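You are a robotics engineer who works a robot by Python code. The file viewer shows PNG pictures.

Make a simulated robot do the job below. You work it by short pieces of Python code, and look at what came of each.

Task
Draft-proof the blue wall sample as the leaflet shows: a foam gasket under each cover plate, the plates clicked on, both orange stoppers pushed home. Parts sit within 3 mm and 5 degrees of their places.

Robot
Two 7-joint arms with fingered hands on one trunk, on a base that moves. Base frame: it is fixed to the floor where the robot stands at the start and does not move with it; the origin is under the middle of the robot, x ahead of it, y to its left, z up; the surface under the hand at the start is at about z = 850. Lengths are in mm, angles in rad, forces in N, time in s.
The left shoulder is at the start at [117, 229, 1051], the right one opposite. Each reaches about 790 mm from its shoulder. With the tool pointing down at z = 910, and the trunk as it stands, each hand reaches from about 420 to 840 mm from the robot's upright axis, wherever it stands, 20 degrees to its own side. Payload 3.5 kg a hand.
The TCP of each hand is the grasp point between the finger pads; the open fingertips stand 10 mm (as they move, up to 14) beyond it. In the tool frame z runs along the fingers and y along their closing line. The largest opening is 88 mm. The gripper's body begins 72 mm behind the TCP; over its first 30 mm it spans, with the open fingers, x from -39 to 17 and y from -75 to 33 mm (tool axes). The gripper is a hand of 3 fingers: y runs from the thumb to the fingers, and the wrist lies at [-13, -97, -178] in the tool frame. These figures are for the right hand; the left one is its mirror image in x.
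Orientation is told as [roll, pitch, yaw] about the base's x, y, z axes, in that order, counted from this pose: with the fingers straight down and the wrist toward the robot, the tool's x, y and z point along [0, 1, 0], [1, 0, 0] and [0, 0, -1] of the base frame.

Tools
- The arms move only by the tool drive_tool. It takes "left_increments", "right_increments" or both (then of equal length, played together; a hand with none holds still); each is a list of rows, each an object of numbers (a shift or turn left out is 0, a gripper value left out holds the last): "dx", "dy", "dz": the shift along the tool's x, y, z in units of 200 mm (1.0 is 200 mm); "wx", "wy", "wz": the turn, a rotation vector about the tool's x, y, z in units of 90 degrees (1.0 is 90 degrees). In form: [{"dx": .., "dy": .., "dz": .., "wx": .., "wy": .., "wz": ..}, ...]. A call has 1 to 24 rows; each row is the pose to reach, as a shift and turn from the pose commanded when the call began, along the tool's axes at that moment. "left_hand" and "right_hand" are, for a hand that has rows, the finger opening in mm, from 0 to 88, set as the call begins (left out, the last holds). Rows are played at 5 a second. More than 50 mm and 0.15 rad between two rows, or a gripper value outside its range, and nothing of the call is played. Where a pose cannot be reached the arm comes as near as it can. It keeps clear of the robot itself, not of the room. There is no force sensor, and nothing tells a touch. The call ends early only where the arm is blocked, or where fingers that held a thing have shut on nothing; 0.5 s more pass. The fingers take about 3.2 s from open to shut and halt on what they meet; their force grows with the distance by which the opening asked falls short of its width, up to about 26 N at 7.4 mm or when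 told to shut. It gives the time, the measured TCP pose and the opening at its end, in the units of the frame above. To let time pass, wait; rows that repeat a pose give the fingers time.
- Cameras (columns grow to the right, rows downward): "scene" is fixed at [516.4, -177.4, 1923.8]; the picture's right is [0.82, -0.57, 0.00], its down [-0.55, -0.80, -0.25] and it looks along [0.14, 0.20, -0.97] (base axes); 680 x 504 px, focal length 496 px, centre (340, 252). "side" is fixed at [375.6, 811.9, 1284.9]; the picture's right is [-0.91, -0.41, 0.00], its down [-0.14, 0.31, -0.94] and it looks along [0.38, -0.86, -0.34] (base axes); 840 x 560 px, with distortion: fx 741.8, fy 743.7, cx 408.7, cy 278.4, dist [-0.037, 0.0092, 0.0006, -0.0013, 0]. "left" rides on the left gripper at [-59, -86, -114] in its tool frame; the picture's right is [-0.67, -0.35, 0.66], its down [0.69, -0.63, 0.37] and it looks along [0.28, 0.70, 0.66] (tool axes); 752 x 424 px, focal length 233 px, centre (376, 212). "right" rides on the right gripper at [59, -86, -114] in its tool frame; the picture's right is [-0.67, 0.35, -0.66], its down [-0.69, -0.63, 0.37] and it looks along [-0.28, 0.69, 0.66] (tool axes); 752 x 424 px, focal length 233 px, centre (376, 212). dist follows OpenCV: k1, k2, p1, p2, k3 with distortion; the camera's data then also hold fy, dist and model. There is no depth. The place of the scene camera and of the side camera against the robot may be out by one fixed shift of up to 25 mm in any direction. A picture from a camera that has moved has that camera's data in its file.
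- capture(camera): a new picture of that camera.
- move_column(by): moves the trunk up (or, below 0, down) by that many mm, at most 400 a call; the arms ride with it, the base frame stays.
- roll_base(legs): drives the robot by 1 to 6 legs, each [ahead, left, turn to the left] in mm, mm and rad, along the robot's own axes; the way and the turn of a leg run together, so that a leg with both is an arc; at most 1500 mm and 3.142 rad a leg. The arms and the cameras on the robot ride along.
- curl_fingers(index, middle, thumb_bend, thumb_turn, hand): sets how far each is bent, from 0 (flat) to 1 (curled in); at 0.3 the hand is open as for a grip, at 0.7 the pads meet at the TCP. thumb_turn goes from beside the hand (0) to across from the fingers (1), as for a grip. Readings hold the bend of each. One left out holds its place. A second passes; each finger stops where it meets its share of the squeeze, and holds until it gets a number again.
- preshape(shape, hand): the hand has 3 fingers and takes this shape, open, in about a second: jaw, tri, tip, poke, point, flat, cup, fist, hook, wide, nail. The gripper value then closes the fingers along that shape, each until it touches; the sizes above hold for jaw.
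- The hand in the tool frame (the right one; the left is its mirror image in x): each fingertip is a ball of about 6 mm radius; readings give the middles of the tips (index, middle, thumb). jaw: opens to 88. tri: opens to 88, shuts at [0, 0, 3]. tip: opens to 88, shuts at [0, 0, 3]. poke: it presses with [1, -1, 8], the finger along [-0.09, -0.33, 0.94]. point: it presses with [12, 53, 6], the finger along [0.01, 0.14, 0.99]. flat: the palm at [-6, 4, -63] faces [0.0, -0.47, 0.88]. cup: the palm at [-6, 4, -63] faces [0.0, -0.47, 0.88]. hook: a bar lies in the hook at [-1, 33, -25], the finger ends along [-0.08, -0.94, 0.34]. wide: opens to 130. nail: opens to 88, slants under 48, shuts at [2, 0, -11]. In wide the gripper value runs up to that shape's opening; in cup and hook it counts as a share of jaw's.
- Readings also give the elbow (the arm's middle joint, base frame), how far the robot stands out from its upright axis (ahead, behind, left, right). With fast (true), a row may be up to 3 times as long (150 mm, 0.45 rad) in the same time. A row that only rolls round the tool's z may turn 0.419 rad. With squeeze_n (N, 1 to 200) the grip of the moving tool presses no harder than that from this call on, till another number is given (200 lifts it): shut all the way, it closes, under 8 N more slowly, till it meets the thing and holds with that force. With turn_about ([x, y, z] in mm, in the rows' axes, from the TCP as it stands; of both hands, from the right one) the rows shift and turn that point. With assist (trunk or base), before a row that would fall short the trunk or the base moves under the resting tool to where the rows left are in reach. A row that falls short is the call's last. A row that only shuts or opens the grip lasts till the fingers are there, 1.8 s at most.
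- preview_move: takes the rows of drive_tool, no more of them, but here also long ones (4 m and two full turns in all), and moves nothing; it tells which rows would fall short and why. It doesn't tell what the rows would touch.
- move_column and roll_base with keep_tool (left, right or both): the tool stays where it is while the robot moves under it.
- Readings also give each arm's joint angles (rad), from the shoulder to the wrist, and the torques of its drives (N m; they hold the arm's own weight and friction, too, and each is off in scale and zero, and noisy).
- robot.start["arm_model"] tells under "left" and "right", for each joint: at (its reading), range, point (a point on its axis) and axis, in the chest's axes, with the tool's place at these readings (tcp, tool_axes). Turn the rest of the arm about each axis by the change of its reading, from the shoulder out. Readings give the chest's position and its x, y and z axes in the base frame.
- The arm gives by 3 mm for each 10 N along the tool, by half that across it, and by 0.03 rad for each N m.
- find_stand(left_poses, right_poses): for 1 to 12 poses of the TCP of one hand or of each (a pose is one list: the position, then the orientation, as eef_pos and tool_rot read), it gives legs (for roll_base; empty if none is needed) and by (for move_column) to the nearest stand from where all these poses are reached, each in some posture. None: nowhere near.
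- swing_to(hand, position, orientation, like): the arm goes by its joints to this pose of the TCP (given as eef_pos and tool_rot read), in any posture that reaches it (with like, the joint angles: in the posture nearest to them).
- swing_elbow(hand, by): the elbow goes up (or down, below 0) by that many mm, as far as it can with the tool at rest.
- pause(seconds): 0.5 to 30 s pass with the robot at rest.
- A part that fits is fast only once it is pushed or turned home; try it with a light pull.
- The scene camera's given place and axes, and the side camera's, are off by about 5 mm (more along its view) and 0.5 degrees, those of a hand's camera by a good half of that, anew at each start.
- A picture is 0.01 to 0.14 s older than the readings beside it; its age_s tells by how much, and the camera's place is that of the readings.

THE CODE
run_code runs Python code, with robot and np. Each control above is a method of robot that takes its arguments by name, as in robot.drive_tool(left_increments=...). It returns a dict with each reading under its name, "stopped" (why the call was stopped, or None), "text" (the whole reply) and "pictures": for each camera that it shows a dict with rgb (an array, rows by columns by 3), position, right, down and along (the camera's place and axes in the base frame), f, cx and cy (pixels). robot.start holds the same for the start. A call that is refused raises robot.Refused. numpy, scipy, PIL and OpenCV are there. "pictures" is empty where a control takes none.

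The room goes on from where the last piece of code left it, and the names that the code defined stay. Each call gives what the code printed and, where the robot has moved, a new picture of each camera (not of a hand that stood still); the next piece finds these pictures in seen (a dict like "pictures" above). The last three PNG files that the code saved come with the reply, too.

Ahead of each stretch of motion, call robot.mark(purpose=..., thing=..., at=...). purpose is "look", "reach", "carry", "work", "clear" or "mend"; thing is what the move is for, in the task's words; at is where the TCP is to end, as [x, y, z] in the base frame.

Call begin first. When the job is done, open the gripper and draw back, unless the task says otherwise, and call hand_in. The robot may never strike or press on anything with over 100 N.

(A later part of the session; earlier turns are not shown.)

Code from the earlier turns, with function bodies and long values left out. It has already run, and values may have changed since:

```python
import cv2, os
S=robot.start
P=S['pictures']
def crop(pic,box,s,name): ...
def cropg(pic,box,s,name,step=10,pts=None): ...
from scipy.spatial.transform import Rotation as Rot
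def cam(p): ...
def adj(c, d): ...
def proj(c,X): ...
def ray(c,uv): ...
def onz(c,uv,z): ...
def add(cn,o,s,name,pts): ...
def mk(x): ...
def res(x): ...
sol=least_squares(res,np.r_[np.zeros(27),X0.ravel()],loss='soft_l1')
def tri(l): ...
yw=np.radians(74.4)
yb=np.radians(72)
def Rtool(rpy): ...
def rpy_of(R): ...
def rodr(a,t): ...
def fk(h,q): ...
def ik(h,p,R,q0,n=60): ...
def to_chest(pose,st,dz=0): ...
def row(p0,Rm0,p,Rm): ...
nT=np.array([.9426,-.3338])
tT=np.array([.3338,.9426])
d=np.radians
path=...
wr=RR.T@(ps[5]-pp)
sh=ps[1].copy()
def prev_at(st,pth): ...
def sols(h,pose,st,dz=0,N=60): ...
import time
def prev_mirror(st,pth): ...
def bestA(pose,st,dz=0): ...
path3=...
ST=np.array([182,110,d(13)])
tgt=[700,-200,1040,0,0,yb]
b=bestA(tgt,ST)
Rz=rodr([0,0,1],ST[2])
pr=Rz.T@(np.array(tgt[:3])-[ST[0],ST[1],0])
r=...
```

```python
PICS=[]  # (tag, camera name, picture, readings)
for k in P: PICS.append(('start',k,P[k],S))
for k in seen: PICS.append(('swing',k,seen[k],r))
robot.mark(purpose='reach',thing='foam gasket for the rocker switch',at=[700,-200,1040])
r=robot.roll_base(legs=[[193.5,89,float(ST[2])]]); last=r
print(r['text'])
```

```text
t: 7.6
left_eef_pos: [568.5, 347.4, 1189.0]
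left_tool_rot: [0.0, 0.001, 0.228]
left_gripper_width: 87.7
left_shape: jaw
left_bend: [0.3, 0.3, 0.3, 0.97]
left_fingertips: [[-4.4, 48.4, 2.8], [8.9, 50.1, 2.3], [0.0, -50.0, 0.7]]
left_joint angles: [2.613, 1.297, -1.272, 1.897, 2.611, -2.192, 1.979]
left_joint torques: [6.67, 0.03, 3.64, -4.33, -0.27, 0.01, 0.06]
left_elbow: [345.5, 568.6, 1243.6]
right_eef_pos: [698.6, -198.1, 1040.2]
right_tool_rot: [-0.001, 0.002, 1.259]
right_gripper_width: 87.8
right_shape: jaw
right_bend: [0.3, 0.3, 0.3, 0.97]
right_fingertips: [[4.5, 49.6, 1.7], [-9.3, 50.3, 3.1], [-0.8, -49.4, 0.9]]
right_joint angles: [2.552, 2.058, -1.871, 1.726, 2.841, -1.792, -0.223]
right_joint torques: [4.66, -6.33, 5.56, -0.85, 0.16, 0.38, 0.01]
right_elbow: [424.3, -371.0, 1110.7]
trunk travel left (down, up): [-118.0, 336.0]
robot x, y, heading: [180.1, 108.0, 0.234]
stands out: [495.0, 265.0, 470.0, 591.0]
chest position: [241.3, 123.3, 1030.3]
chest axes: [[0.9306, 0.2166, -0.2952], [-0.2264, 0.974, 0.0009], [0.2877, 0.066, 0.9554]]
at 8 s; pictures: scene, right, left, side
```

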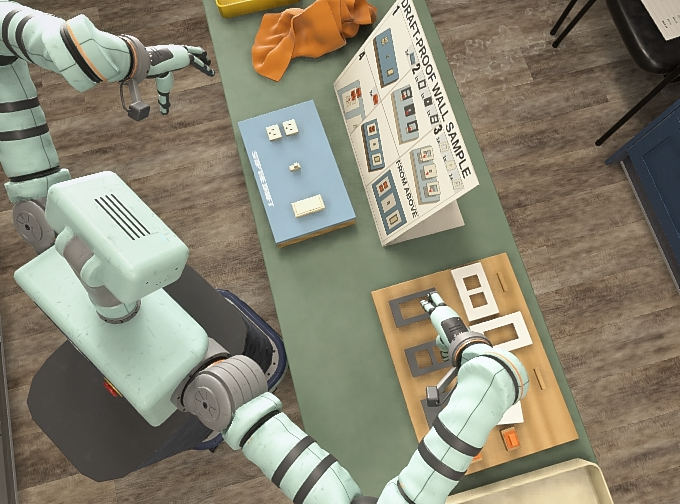

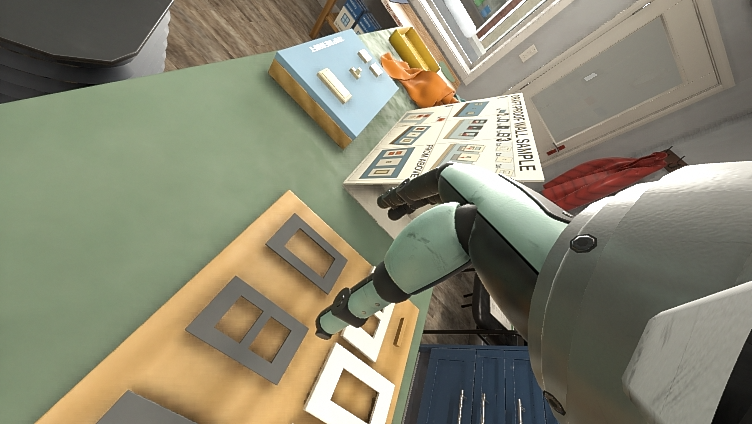

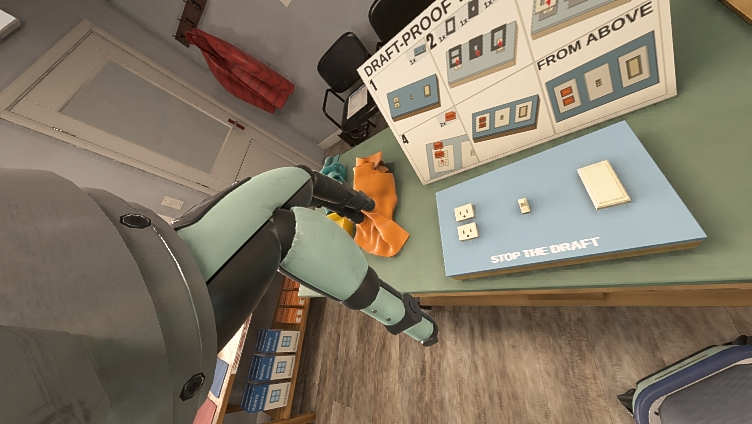

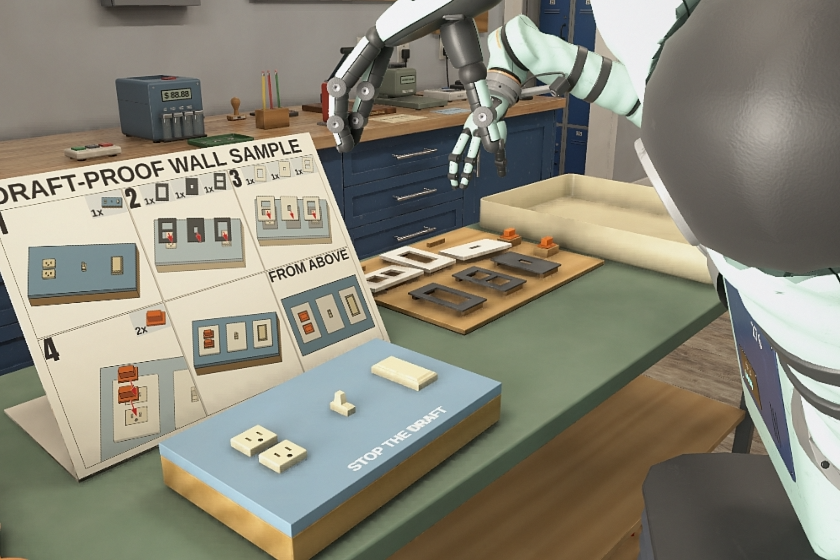

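```python
for k in seen: PICS.append(('roll',k,seen[k],r))
from scipy.ndimage import map_coordinates
from PIL import ImageDraw
PAR=dict(gL=103.,gW=58.,gT=3.,gRl=69.,gRw=36.,gDl=31.,gDw=37.,gDo=19.5,gTl=27.,gTw=14.,
  pL=114.,pW=70.,pT=6.,pRl=68.,pRw=35.,pDl=30.,pDw=36.,pTl=26.,pTw=12.,
  wL=180.,wW=300.,wS=90.,wO=0.,dH=8.,sL=28.,sW=34.,sH=9.,rL=66.,rW=33.,tL=24.,tW=10.,bL=308.,bW=400.,bT=6.,gz=871.7)
def setpose(n,p,yaw,rx=0,ry=0):
    for k,v in zip(('x','y','z','rx','ry','yaw'),(*p,rx,ry,yaw)): PAR[n+'.'+k]=float(v)
setpose('W',[690.1,254.4,899.3],-15.6); setpose('B',[759.7,-296.2,859.1],-18)
setpose('GR',[731.8,-140.8,0],-18); setpose('GD',[699.35,-240,0],-18.1); setpose('GT',[667.3,-339.35,0],-18.1)
setpose('PR',[841.1,-285.5,872.5],-18); setpose('PD',[855.5,-183.6,869.9],71.8,6.2,0); setpose('PT',[769.5,-378.4,872.1],59.5,6.8,2)
for k,i in (('scene',0),('right',1),('left',2),('side',3)):
    for j in range(6): PAR[f'{k}.{j}']=float(sol.x[6*i+j])
for j in range(3): PAR[f'shift.{j}']=float(sol.x[24+j])
def opose(n,p):
    t=np.array([p[n+'.x'],p[n+'.y'],p[n+'.z']+(p['gz'] if n in('GR','GD','GT') else 0)])
    return t,Rot.from_euler('xyz',[p[n+'.rx'],p[n+'.ry'],p[n+'.yaw']],degrees=True).as_matrix()
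def rects(kind,p):  # (cx,cy,L,W,ztop,zbot,hole)
    if kind[0] in 'GP':
        g=kind[0].lower(); T=p[g+'T']; o=[(0,0,p[g+'L'],p[g+'W'],0,-T,0)]
        l,w=p[g+kind[1]+'l'],p[g+kind[1]+'w']; Th=T if g=='g' else p.get('pTh',3.5)
        return o+([(s*p['gDo'],0,l,w,0,-Th,1) for s in(-1,1)] if kind[1]=='D' else [(0,0,l,w,0,-Th,1)])
    if kind=='B': return [(0,0,p['bL'],p['bW'],0,0,0)]
    if kind=='W': return [(0,0,p['wL'],p['wW'],0,0,0),(p['wO'],-p['wS'],p['rL'],p['rW'],p['dH'],0,0),(p['wO'],0,p['tL'],p['tW'],p['dH'],0,0)]+[(p['wO']+s*p['gDo'],p['wS'],p['sL'],p['sW'],p['sH'],0,0) for s in(-1,1)]
SG=[((-1,1),(1,1),(0,1)),((1,1),(1,-1),(1,0)),((1,-1),(-1,-1),(0,-1)),((-1,-1),(-1,1),(-1,0))]
def segs(n,p,C):
    t,R=opose(n,p); Cl=R.T@(C-t); out=[]
    for (cx,cy,L,W,zt,zb,hole) in rects(n.split('_')[0],p):
        for a,b,nn in SG:
            A=np.array([cx+a[0]*L/2,cy+a[1]*W/2]); B=np.array([cx+b[0]*L/2,cy+b[1]*W/2])
            front=np.dot(Cl[:2]-A,nn)*(-1 if hole else 1)>0; z=zb if front else zt
            out.append([[A[0],A[1],z],[B[0],B[1],z]])
    return np.array(out)@R.T+t
_cc={}
def pcam(i,p):
    tag,k,pic,_=PICS[i]
    if i not in _cc: _cc[i]=cam(pic)
    dd=np.array([p[f'{k}.{j}']+p.get(f'pic{i}.{j}',0) for j in range(6)]); c=adj(_cc[i],dd)
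    if k in('scene','side'): c['C']=c['C']+[p[f'shift.{j}'] for j in range(3)]
    return c
def overlay(i,objs,box,s,name,E=None,p=None,pts3=None):
    p=p or PAR; c=pcam(i,p); im=cropg(PICS[i][2],box,s,name,20); dr=ImageDraw.Draw(im); o=np.array(box[:2])
    for n in objs:
        for A,B in segs(n,p,c['C']):
            X=A+np.linspace(0,1,8)[:,None]*(B-A); X=X[((X-c['C'])@c['R'][2])>20]
            if len(X)>1: dr.line([tuple(v) for v in (proj(c,X)-o)*s],fill=(255,0,0),width=1)
    for e in (E or []):
        if e[0]==i:
            for u in (e[3]-o)*s: dr.ellipse([u[0]-1.5,u[1]-1.5,u[0]+1.5,u[1]+1.5],fill=(0,255,0))
    for X in (pts3 if pts3 is not None else []):
        u=(proj(c,X[:3])-o)*s; rr=(X[3]*c['f']/((X[:3]-c['C'])@c['R'][2])*s) if len(X)>3 else 3; dr.ellipse([u[0]-rr,u[1]-rr,u[0]+rr,u[1]+rr],outline=(255,255,0))
    im.save(name); return im
for i,a in enumerate(PICS): print(i,a[0],a[1])
overlay(8,['W','B','GR','GD','GT','PR','PD'],(150,170,440,424),4.5,'a.png')
overlay(9,['W'],(425,110,715,290),5,'b.png')
overlay(3,['W'],(215,345,455,485),6,'c.png')
```

```text
0 start scene
1 start right
2 start left
3 start side
4 swing scene
5 swing right
6 swing left
7 swing side
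8 roll scene
9 roll right
10 roll left
11 roll side
at 8 s; pictures: a.png, b.png, c.png
```

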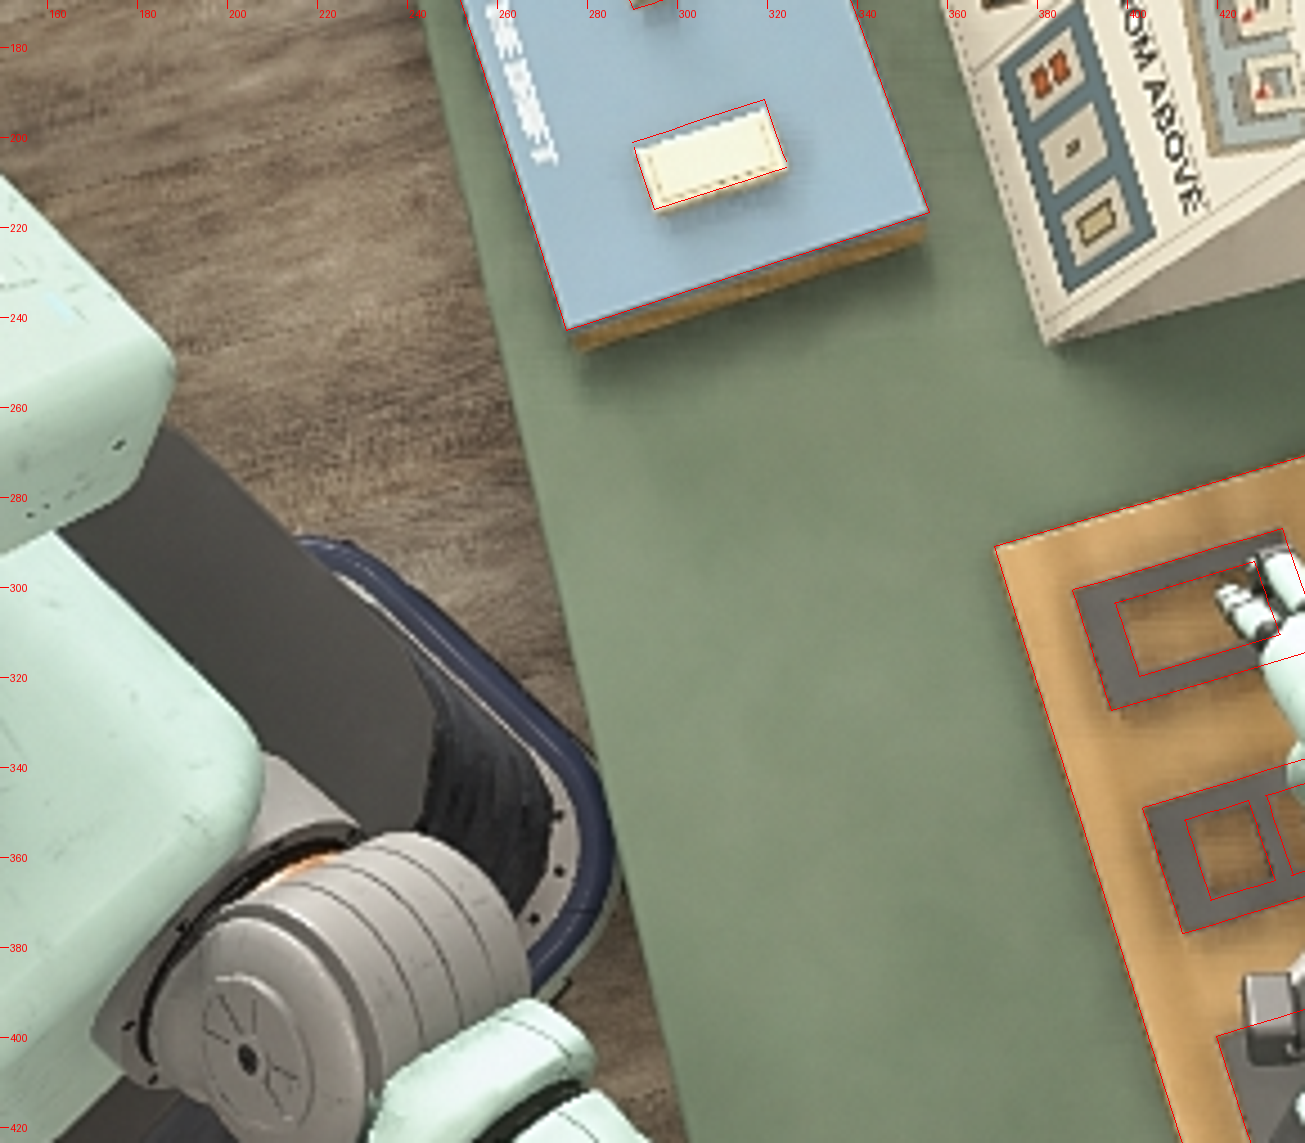

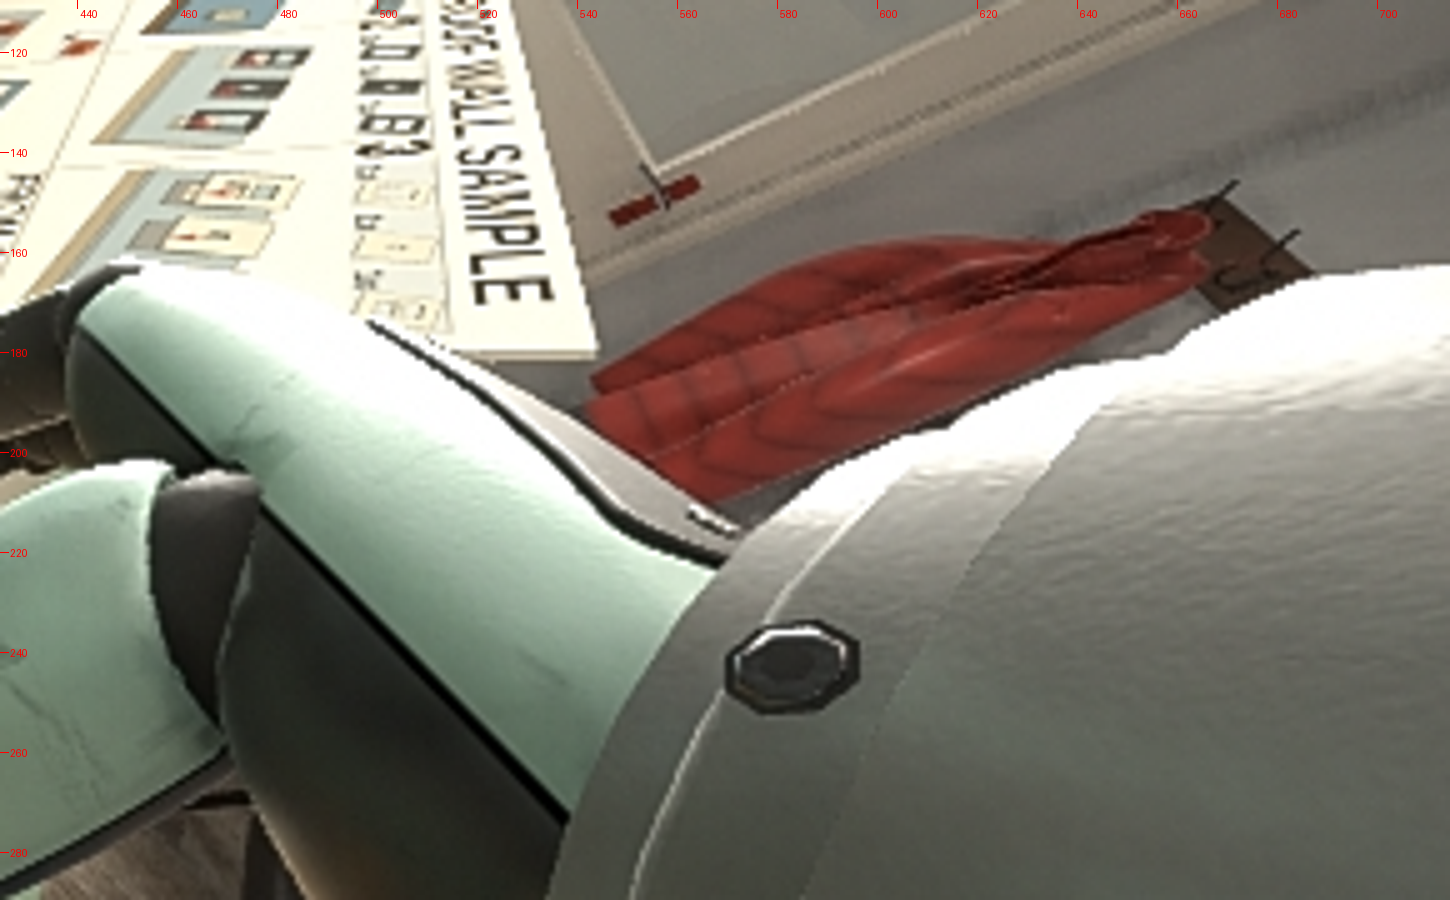

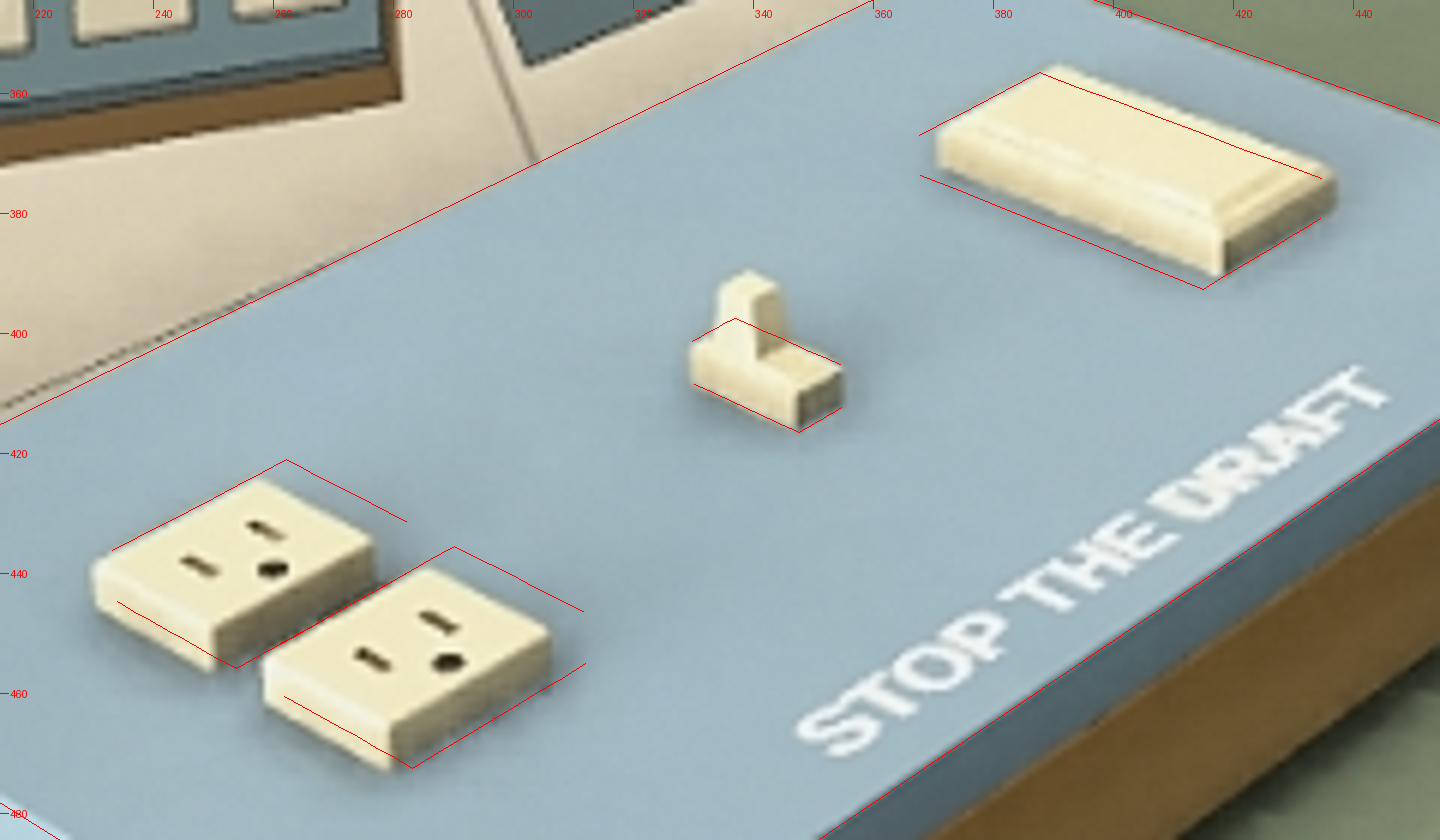

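```python
PAR['wS']=94.5
def tcp_of(rd,h='right'): return np.array(rd[h+'_eef_pos'],float),Rtool(rd[h+'_tool_rot'])
def handmask(i):
    tag,k,pic,rd=PICS[i]; H,W=pic['rgb'].shape[:2]; m=np.zeros((H,W),np.uint8)
    if k in('scene','side'): return m>0
    poly=np.array([(752,155),(640,175),(572,208),(500,168),(450,156),(432,166),(430,203),(395,228),(376,265),(390,306),(420,298),(470,270),(495,305),(524,320),(530,390),(550,424),(752,424)])
    base=np.array([(440,180),(445,195),(392,280)])
    if k=='left': poly[:,0]=752-poly[:,0]; base[:,0]=752-base[:,0]; poly[:,1]+=3
    cv2.fillPoly(m,[poly.astype(np.int32)],1)
    p,R=tcp_of(rd,k); T=proj(pcam(i,PAR),np.array(rd[k+'_fingertips'])@R.T+p)
    for a,b,w in zip(T,base,(30,30,40)): cv2.line(m,tuple(int(v) for v in a),tuple(int(v) for v in b),1,w)
    return m>0
def extract(i,objs,w=2.5,thr=10,only=None,step=3.):
    c=pcam(i,PAR); img=PICS[i][2]['rgb'].astype(float); m=handmask(i); H,W=m.shape; E=[]
    ts=np.arange(-w-1,w+1.01,.25)
    for n in objs:
        for j,(A,B) in enumerate(segs(n,PAR,c['C'])):
            if only is not None and n in only and j not in only[n]: continue
            X=A+np.linspace(0,1,1500)[:,None]*(B-A); X=X[((X-c['C'])@c['R'][2])>30]
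            if len(X)<10: continue
            U=proj(c,X); s=np.r_[0,np.cumsum(np.linalg.norm(np.diff(U,axis=0),axis=1))]
            if s[-1]<7: continue
            mg=max(2.5,.04*min(s[-1],150)); ss=np.arange(mg,s[-1]-mg+.01,step); pts=[]
            for k in np.searchsorted(s,ss):
                k=min(max(k,1),len(U)-2); u=U[k]
                if not(5<u[0]<W-5 and 5<u[1]<H-5) or m[int(u[1]),int(u[0])]: continue
                t=U[k+1]-U[k-1]; t/=np.linalg.norm(t); nn=np.array([-t[1],t[0]])
                G=u-.5+ts[:,None,None]*nn+np.array([-1,0,1.])[None,:,None]*t
                pr=np.stack([map_coordinates(img[...,ch],[G[...,1],G[...,0]],order=1).mean(1) for ch in range(3)],1)
                g=np.linalg.norm(pr[4:]-pr[:-4],axis=1)/1.73; tt=ts[2:-2]; a=np.argmax(g)
                if g[a]<thr or a<2 or a>len(g)-3: continue
                sl=slice(max(0,a-4),a+5); ww=np.clip(g[sl]-.5*g[a],0,None); pts.append(u+nn*(ww@tt[sl]/ww.sum()))
            if len(pts)>=2: E.append((i,n,j,np.array(pts)))
    return E
PRI={}
for k in('scene','side','left','right'):
    s=1 if k in('scene','side') else .55
    for j in range(6): PRI[f'{k}.{j}']=(0,(4 if j<3 else .4)*s)
for j in range(3): PRI[f'shift.{j}']=(0,12)
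for k,v in PAR.items():
    if '.' not in k: PRI[k]=(v,1.5)
PRI['gz']=(871.7,5); PRI['wO']=(0,1)
EXTRA=[]
def eres(E,p,rays):
    cams={};sg={};out=[]
    for (i,n,j,U),rc in zip(E,rays):
        if i not in cams: cams[i]=pcam(i,p)
        c=cams[i]
        if (i,n) not in sg: sg[i,n]=(segs(n,p,c['C'])-c['C'])@c['R'].T
        A,B=sg[i,n][j]; l=np.array([A[1]*B[2]-A[2]*B[1],A[2]*B[0]-A[0]*B[2],A[0]*B[1]-A[1]*B[0]]); out.append(rc@l/np.hypot(l[0],l[1])*c['f'])
    return out
def fit(E,free,pri=None,verbose=True,extra=None):
    pr=dict(PRI); pr.update(pri or {})
    rays=[]
    for i,n,j,U in E:
        c=pcam(i,PAR); q=np.array([c['R']@ray(c,u) for u in U]); rays.append(q/q[:,2:])
    wts=np.concatenate([np.full(len(e[3]),1/np.sqrt(1+len(e[3])*.5)) for e in E])
    for k in free:
        if k.startswith('pic'): PAR.setdefault(k,0.); pr.setdefault(k,(0,.5 if int(k[-1])<3 else .12))
    pk=[k for k in free if k in pr]; rw=np.ones(len(wts))
    def f(x):
        p=dict(PAR); p.update(zip(free,x))
        return np.r_[np.concatenate(eres(E,p,rays))*wts*rw/.25,[(p[k]-pr[k][0])/pr[k][1] for k in pk],extra(p) if extra else []]
    x=np.array([PAR[k] for k in free])
    for it in range(5):
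        f0=f(x); J=np.array([(f(x+1e-3*e)-f0)/1e-3 for e in np.eye(len(x))]).T
        Hh=J.T@J+1e-4*np.eye(len(x)); x=x-np.linalg.solve(Hh,J.T@f0)
        p=dict(PAR); p.update(zip(free,x)); rr=np.concatenate(eres(E,p,rays)); rw=1/np.sqrt(1+(rr/.45)**2)
    PAR.update(zip(free,map(float,x))); sd=dict(zip(free,np.sqrt(np.diag(np.linalg.inv(Hh)))))
    if verbose: print('n',len(rr),'median |r|',np.median(np.abs(rr)).round(3),'>1px',np.mean(np.abs(rr)>1).round(3))
    return sd
def show(sd,keys=None):
    g={}
    for k in sd:
        a=k.split('.')[0] if '.' in k else 'dims'
        if keys is None or a in keys: g.setdefault(a,[]).append(f"{k.split('.')[-1]}={PAR[k]:.2f}({sd[k]:.2f})")
    for a,v in g.items(): print(a,' '.join(v))
def K(n,ks='x y yaw'): return [f'{n}.{k}' for k in ks.split()]
def K6(n): return [f'{n}.{j}' for j in range(6)]
VIEW={0:['W','B','GR','GD','GT'],1:['W','B','GR','GD','GT'],2:['W','B','GR','GD','GT'],3:['W','GR','GD','GT'],9:['W','B','GR','GD','GT'],10:['W'],5:['W']}
ONLY={5:{'W':[0,1,2,3]},9:{'W':[0,1,2,3,6,7]}}
overlay(9,['W','B','GR','GD','GT','PR','PD'],(150,10,440,424),3,'a.png')
overlay(10,['W'],(425,110,715,290),5,'b.png')
```

```text
at 8 s; pictures: a.png, b.png
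```

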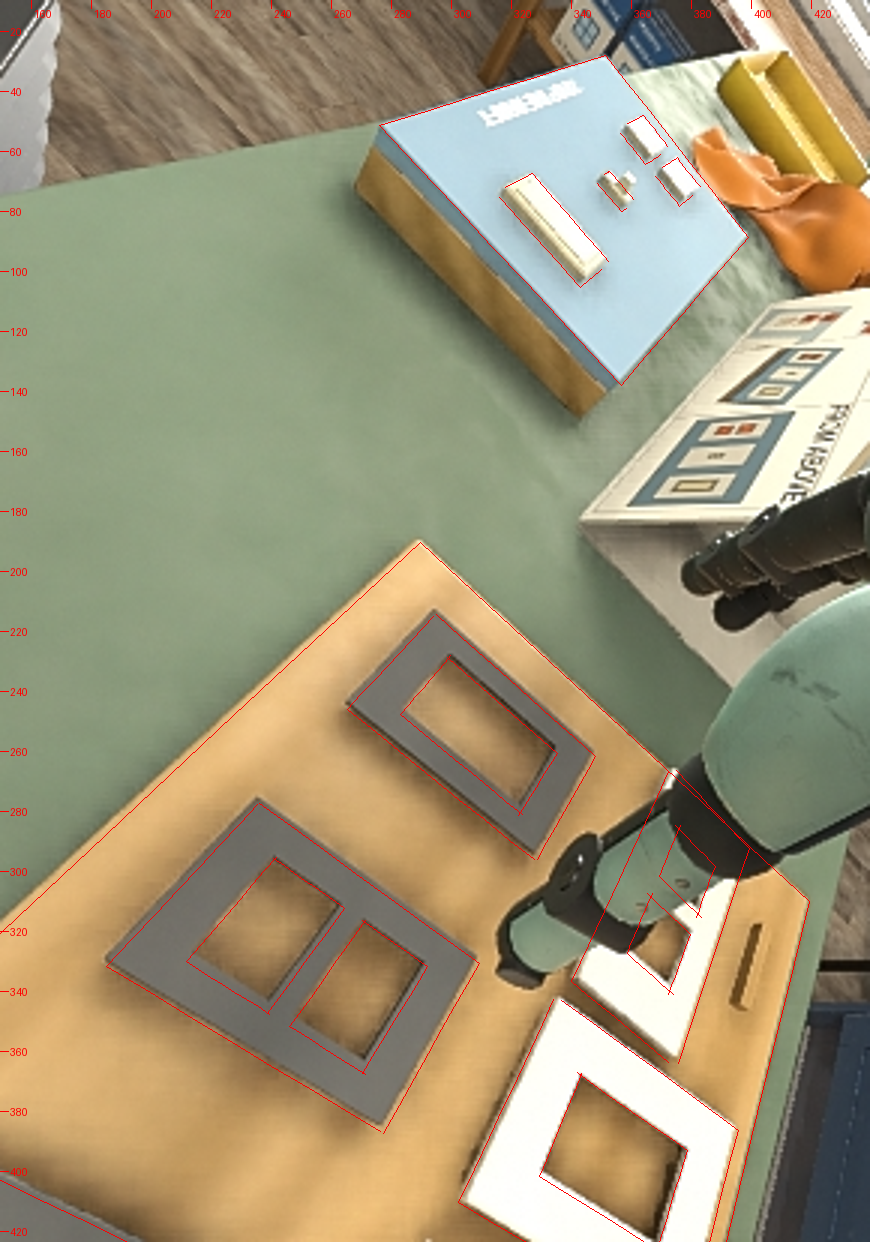

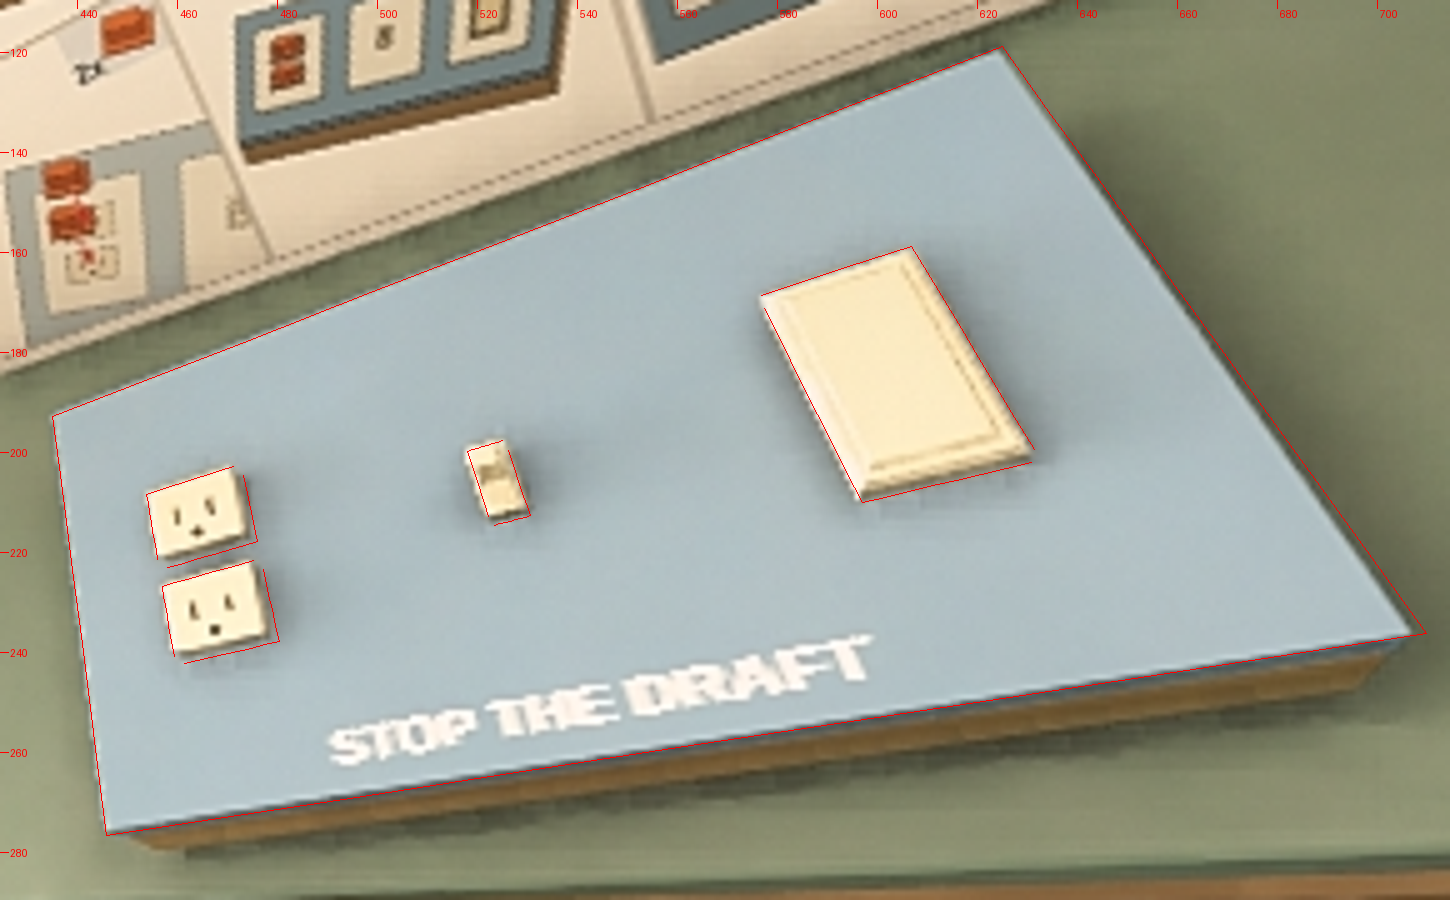

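```python
def allE(w): return [e for i,o in VIEW.items() for e in extract(i,o,w,only=ONLY.get(i))]
def freeall():
    fr=K6('scene')+K6('side')+K6('left')+K6('right')+[f'shift.{j}' for j in range(3)]+K('W','x y z yaw')+K('B','x y z yaw')+K('GR')+K('GD')+K('GT')
    fr+='gz gL gW gT gRl gRw gDl gDw gDo gTl gTw wL wW wS wO dH sL sW sH rL rW tL tW bL bW'.split()
    for i in VIEW:
        if PICS[i][1] in('left','right'): fr+=K6(f'pic{i}')
    return fr
t0=time.time()
for w in (3,1.8):
    E=allE(w); sd=fit(E,freeall())
show(sd); print(time.time()-t0)
from scipy.spatial.transform import Slerp
CMD={h:list(tcp_of(last,h)) for h in('left','right')}
def plan(h,way,step=45,rstep=.13,n=None,rnd=25,ease=True):
    # way: list of (p,R); corners are rounded, speed eased
    Ps=[CMD[h][0]]+[np.array(w[0],float) for w in way]; Rs=[CMD[h][1]]+[w[1] for w in way]
    L=[max(np.linalg.norm(Ps[i+1]-Ps[i]),Rot.from_matrix(Rs[i].T@Rs[i+1]).magnitude()*step/rstep,1e-3) for i in range(len(way))]
    s=np.r_[0,np.cumsum(L)]; sl=Slerp(s,Rot.from_matrix(Rs)); Ps=np.array(Ps)
    pos=lambda u:np.array([np.interp(u,s,Ps[:,k]) for k in range(3)]).T
    if n is None: n=max(1,int(np.ceil(s[-1]/step))); n+=1 if (ease and n>=2) else 0
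    v=np.ones(n)
    if ease and n>=3: v[0]=v[-1]=.5
    us=np.minimum(np.cumsum(v)/v.sum()*s[-1],s[-1]); out=[]
    for u in us:
        k=min(rnd,u,s[-1]-u); out.append((pos(np.linspace(u-k,u+k,9)).mean(0),sl(u).as_matrix()))
    return out
def rows_of(h,pl): return [row(*CMD[h],p,R) for p,R in pl]
def brief(r,h='right'):
    p,R=tcp_of(r,h); e=np.degrees(Rot.from_matrix(R@CMD[h][1].T).as_rotvec())
    print('t',r['t'],'stopped',r['stopped'],'pos',p,'rpy',np.degrees(r[h+'_tool_rot']),'err',p-CMD[h][0],e,'w',r[h+'_gripper_width'],'tips',r[h+'_fingertips'],'\n   q',r[h+'_joint angles'],'tau',r[h+'_joint torques'],'elbow',r[h+'_elbow'],'chest',r['chest position'])
def go(way,grip=None,left=None,sq=None,**kw):
    global last
    pl=plan('right',way,**kw); a=dict(right_increments=rows_of('right',pl))
    if grip is not None: a['right_hand']=grip
    if sq is not None: a['squeeze_n']=sq
    if left is not None: ll=plan('left',left,n=len(pl)); a['left_increments']=rows_of('left',ll)
    r=robot.drive_tool(**a); last=r; CMD['right']=list(pl[-1])
    if left is not None: CMD['left']=list(ll[-1])
    brief(r)
    if r['stopped']: print(r['text']); CMD['right']=list(tcp_of(r))
    return r
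def RY(yaw): return Rtool([0,0,d(yaw)])
LP=[([445,520,1215],RY(20))]
gR=opose('GR',PAR)[0]
wayR=[(gR+[0,0,40],RY(PAR['GR.yaw']+90))]
pl=plan('right',wayR,n=7); ll=plan('left',LP,n=7)
print(robot.preview_move(right_increments=rows_of('right',pl),left_increments=rows_of('left',ll))['text'])
```

```text
n 2925 median |r| 0.11 >1px 0.069
n 2974 median |r| 0.115 >1px 0.044
scene 0=2.44(3.29) 1=2.52(3.27) 2=2.57(2.93) 3=-0.16(0.15) 4=0.04(0.17) 5=0.09(0.12)
side 0=-0.27(3.26) 1=-0.39(2.98) 2=-4.25(3.19) 3=0.16(0.07) 4=-0.47(0.12) 5=-0.04(0.08)
left 0=-1.03(1.39) 1=2.21(1.18) 2=0.04(1.31) 3=-0.31(0.13) 4=-0.03(0.12) 5=-0.05(0.11)
right 0=0.68(1.21) 1=2.04(1.01) 2=-1.29(1.26) 3=0.07(0.10) 4=0.16(0.10) 5=0.27(0.11)
shift 0=-3.17(3.46) 1=6.88(3.09) 2=-11.68(3.26)
W x=689.33(1.10) y=256.66(1.11) z=898.04(1.62) yaw=-15.71(0.13)
B x=758.53(1.08) y=-296.30(1.10) z=858.70(1.68) yaw=-18.02(0.13)
GR x=730.10(0.93) y=-140.43(0.96) yaw=-18.00(0.23)
GD x=697.81(0.94) y=-240.13(0.98) yaw=-17.94(0.18)
GT x=665.41(1.01) y=-339.60(1.06) yaw=-17.89(0.25)
dims gz=871.65(1.65) gL=103.82(0.27) gW=58.91(0.18) gT=0.34(0.18) gRl=67.27(0.35) gRw=34.48(0.26) gDl=29.33(0.20) gDw=34.31(0.17) gDo=19.45(0.08) gTl=25.73(0.76) gTw=11.35(0.36) wL=179.69(0.38) wW=300.13(0.62) wS=95.41(0.22) wO=0.30(0.16) dH=8.06(0.23) sL=27.19(0.37) sW=30.92(0.30) sH=8.71(0.26) rL=64.43(0.35) rW=32.69(0.27) tL=23.43(0.75) tW=10.20(0.39) bL=309.18(0.71) bW=399.41(0.84)
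pic1 0=-0.15(0.46) 1=0.05(0.48) 2=0.11(0.46) 3=-0.01(0.09) 4=0.08(0.09) 5=0.06(0.08)
pic2 0=0.03(0.46) 1=0.01(0.47) 2=0.02(0.46) 3=-0.13(0.09) 4=-0.06(0.09) 5=-0.03(0.09)
pic9 0=0.03(0.46) 1=0.09(0.47) 2=-0.19(0.46) 3=0.02(0.08) 4=0.03(0.09) 5=0.08(0.09)
pic10 0=-0.09(0.47) 1=0.10(0.47) 2=-0.02(0.46) 3=0.04(0.10) 4=0.05(0.09) 5=0.02(0.09)
pic5 0=0.15(0.48) 1=-0.03(0.48) 2=0.01(0.49) 3=0.01(0.08) 4=-0.07(0.09) 5=-0.06(0.10)
3.7506020069122314
left hand would fall short: row 6, 7 (row 6: joint 1, 5 at its end (1 is at the shoulder); short by 21.0 mm and 0.017 rad; another posture of the arm reaches the last pose; with assist the robot looks for a place from which the rows are in reach)
left fingertips at the last pose, as now bent (base frame): [[491.0, 533.0, 1214.0], [487.0, 546.0, 1213.0], [396.0, 504.0, 1215.0]]
right fingertips at the last pose, as now bent (base frame): [[741.0, -93.0, 909.0], [755.0, -96.0, 908.0], [715.0, -188.0, 910.0]]
at 8 s; pictures: scene, side
```

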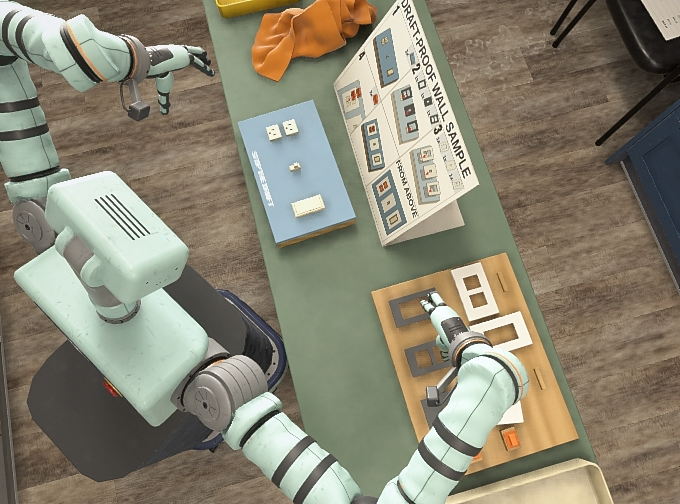

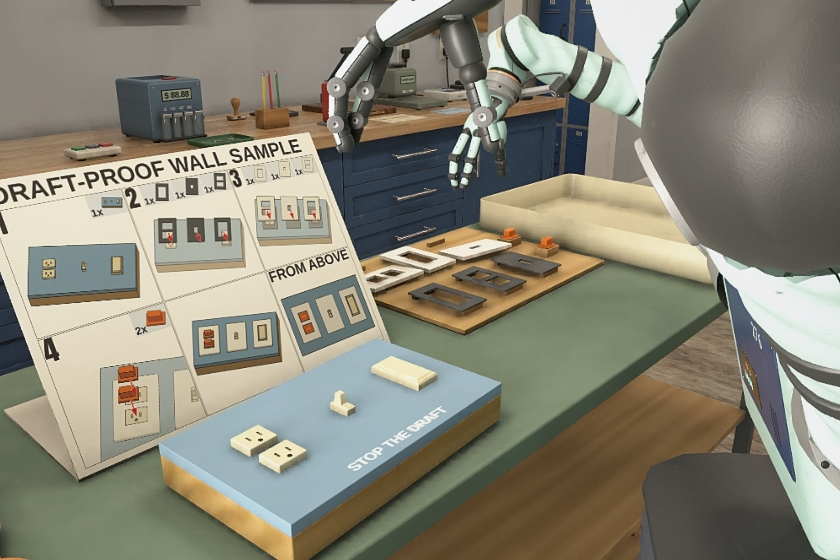

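```python
LP=[([500,475,1230],RY(28))]
ll=plan('left',LP,n=5); pl=plan('right',wayR,n=5)
t=robot.preview_move(right_increments=rows_of('right',pl),left_increments=rows_of('left',ll))['text']; print(t.split('\n')[0])
def mark(pu,th,at): robot.mark(purpose=pu,thing=th,at=[round(float(v),1) for v in at])
if t.startswith('every'):
    mark('reach','foam gasket for the rocker switch',gR+[0,0,4])
    r=go(wayR,grip=72,left=LP,n=5)
```

```text
every row is in reach
t 9.6 stopped None pos [ 729.7 -139.5  912. ] rpy [-0.06  0.11 72.14] err [-0.4   0.93  0.35] [-0.13 -0.02  0.14] w 72.3 tips [[5.6, 42.0, 4.0], [-9.3, 41.7, 2.8], [-0.4, -42.9, 1.7]] 
   q [2.314, 1.937, -2.072, 1.888, 2.601, -1.152, -0.567] tau [6.06, -3.05, 5.87, -1.18, 0.2, 0.26, 0.04] elbow [453.2, -359.9, 1120.9] chest [241.1, 123.6, 1030.2]
at 10 s; pictures: scene, right, left, side
```

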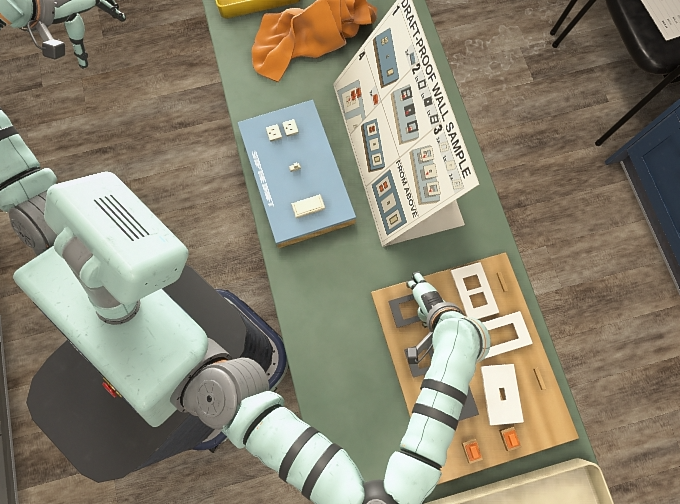

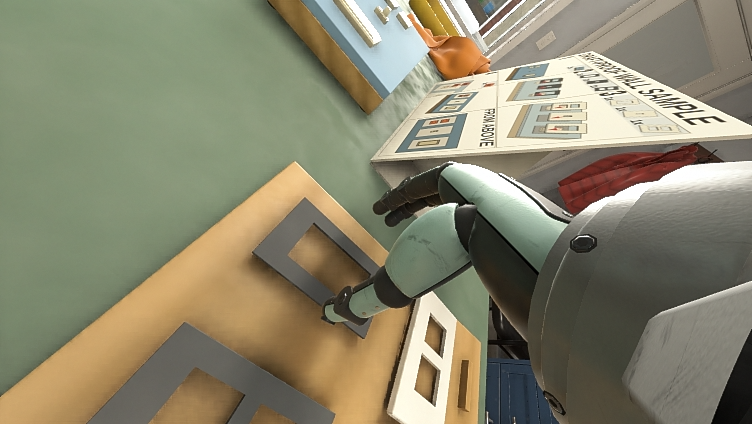

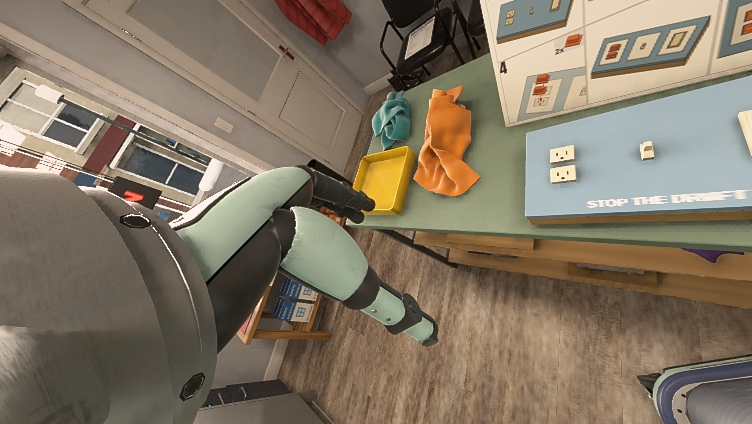

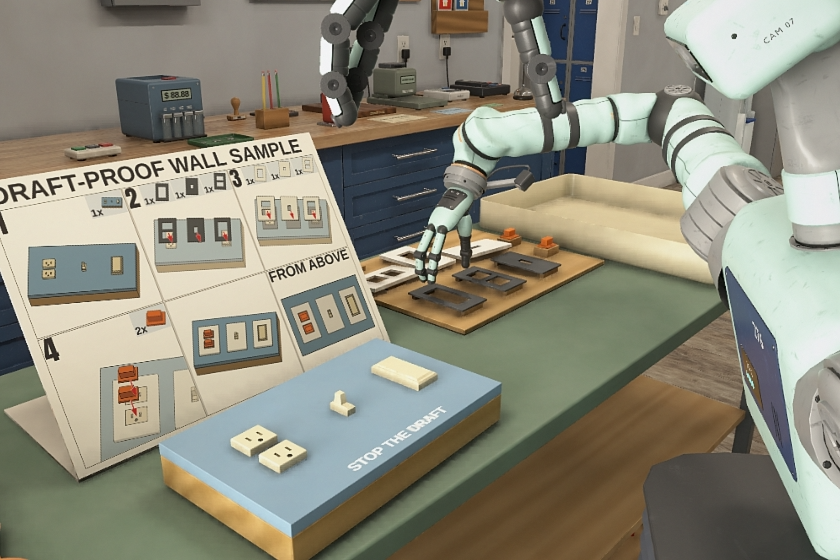

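```python
def keep(tag,ks=('right','side')):
    o=[]
    for k in ks: PICS.append((tag,k,seen[k],last)); o.append(len(PICS)-1)
    return o
def tips(rd,h='right'):
    p,R=tcp_of(rd,h); return np.c_[np.array(rd[h+'_fingertips'])@R.T+p,[6,6,6]]
ir,isd,il=keep('overGR',('right','side','left'))
VIEW[ir]=['W','B','GR','GD']; ONLY[ir]={'W':[1,2]}; VIEW[il]=['W']
for w in (3,1.8):
    E=allE(w); sd=fit(E,freeall())
show(sd)
overlay(ir,['B','GR','GD','PD'],(230,150,470,424),4.5,'a.png',E,pts3=tips(last))
overlay(isd,['GR'],(380,200,520,330),8,'b.png',pts3=tips(last))
overlay(isd,[],(310,0,580,140),5,'c.png',pts3=tips(last,'left'))
```

```text
n 3646 median |r| 0.108 >1px 0.053
n 3736 median |r| 0.111 >1px 0.044
scene 0=2.17(3.25) 1=2.04(3.23) 2=1.95(2.91) 3=-0.11(0.15) 4=0.04(0.16) 5=0.07(0.11)
side 0=-0.18(3.23) 1=0.18(2.95) 2=-3.68(3.13) 3=0.16(0.07) 4=-0.48(0.10) 5=-0.01(0.08)
left 0=-1.69(1.32) 1=3.13(1.11) 2=0.21(1.25) 3=-0.32(0.12) 4=-0.10(0.11) 5=-0.04(0.10)
right 0=0.54(1.18) 1=2.22(0.96) 2=-1.74(1.24) 3=0.06(0.09) 4=0.17(0.08) 5=0.26(0.10)
shift 0=-2.97(3.39) 1=7.37(3.04) 2=-11.78(3.24)
W x=689.08(0.96) y=257.15(0.99) z=897.77(1.58) yaw=-15.75(0.11)
B x=758.33(1.03) y=-296.22(1.05) z=858.34(1.61) yaw=-18.04(0.12)
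GR x=730.01(0.87) y=-140.18(0.91) yaw=-18.08(0.18)
GD x=697.65(0.90) y=-239.99(0.94) yaw=-17.94(0.13)
GT x=665.23(0.97) y=-339.58(1.01) yaw=-17.90(0.24)
dims gz=871.07(1.60) gL=104.04(0.23) gW=58.84(0.15) gT=0.24(0.16) gRl=67.13(0.27) gRw=34.46(0.19) gDl=29.31(0.12) gDw=34.42(0.13) gDo=19.46(0.06) gTl=25.80(0.80) gTw=11.27(0.36) wL=179.77(0.34) wW=300.09(0.54) wS=95.28(0.18) wO=0.70(0.16) dH=7.81(0.22) sL=26.57(0.36) sW=31.68(0.25) sH=8.20(0.24) rL=64.13(0.35) rW=32.95(0.24) tL=24.12(0.59) tW=11.00(0.25) bL=309.50(0.65) bW=399.76(0.78)
pic1 0=-0.19(0.46) 1=0.03(0.48) 2=0.15(0.45) 3=0.00(0.08) 4=0.09(0.09) 5=0.06(0.07)
pic2 0=0.07(0.46) 1=-0.02(0.46) 2=0.02(0.45) 3=-0.14(0.08) 4=-0.04(0.08) 5=-0.06(0.08)
pic9 0=0.02(0.40) 1=-0.21(0.37) 2=0.18(0.36) 3=0.02(0.07) 4=0.04(0.08) 5=0.06(0.07)
pic10 0=-0.10(0.45) 1=0.13(0.46) 2=0.14(0.44) 3=0.03(0.08) 4=0.07(0.08) 5=0.02(0.09)
pic5 0=0.14(0.48) 1=-0.05(0.48) 2=0.01(0.49) 3=0.00(0.07) 4=-0.05(0.09) 5=-0.05(0.10)
pic12 0=0.06(0.40) 1=0.34(0.37) 2=-0.43(0.37) 3=-0.01(0.07) 4=-0.02(0.08) 5=0.01(0.07)
pic14 0=-0.06(0.46) 1=0.05(0.47) 2=-0.15(0.46) 3=0.01(0.09) 4=-0.05(0.08) 5=0.02(0.08)
at 10 s; pictures: a.png, b.png, c.png
```

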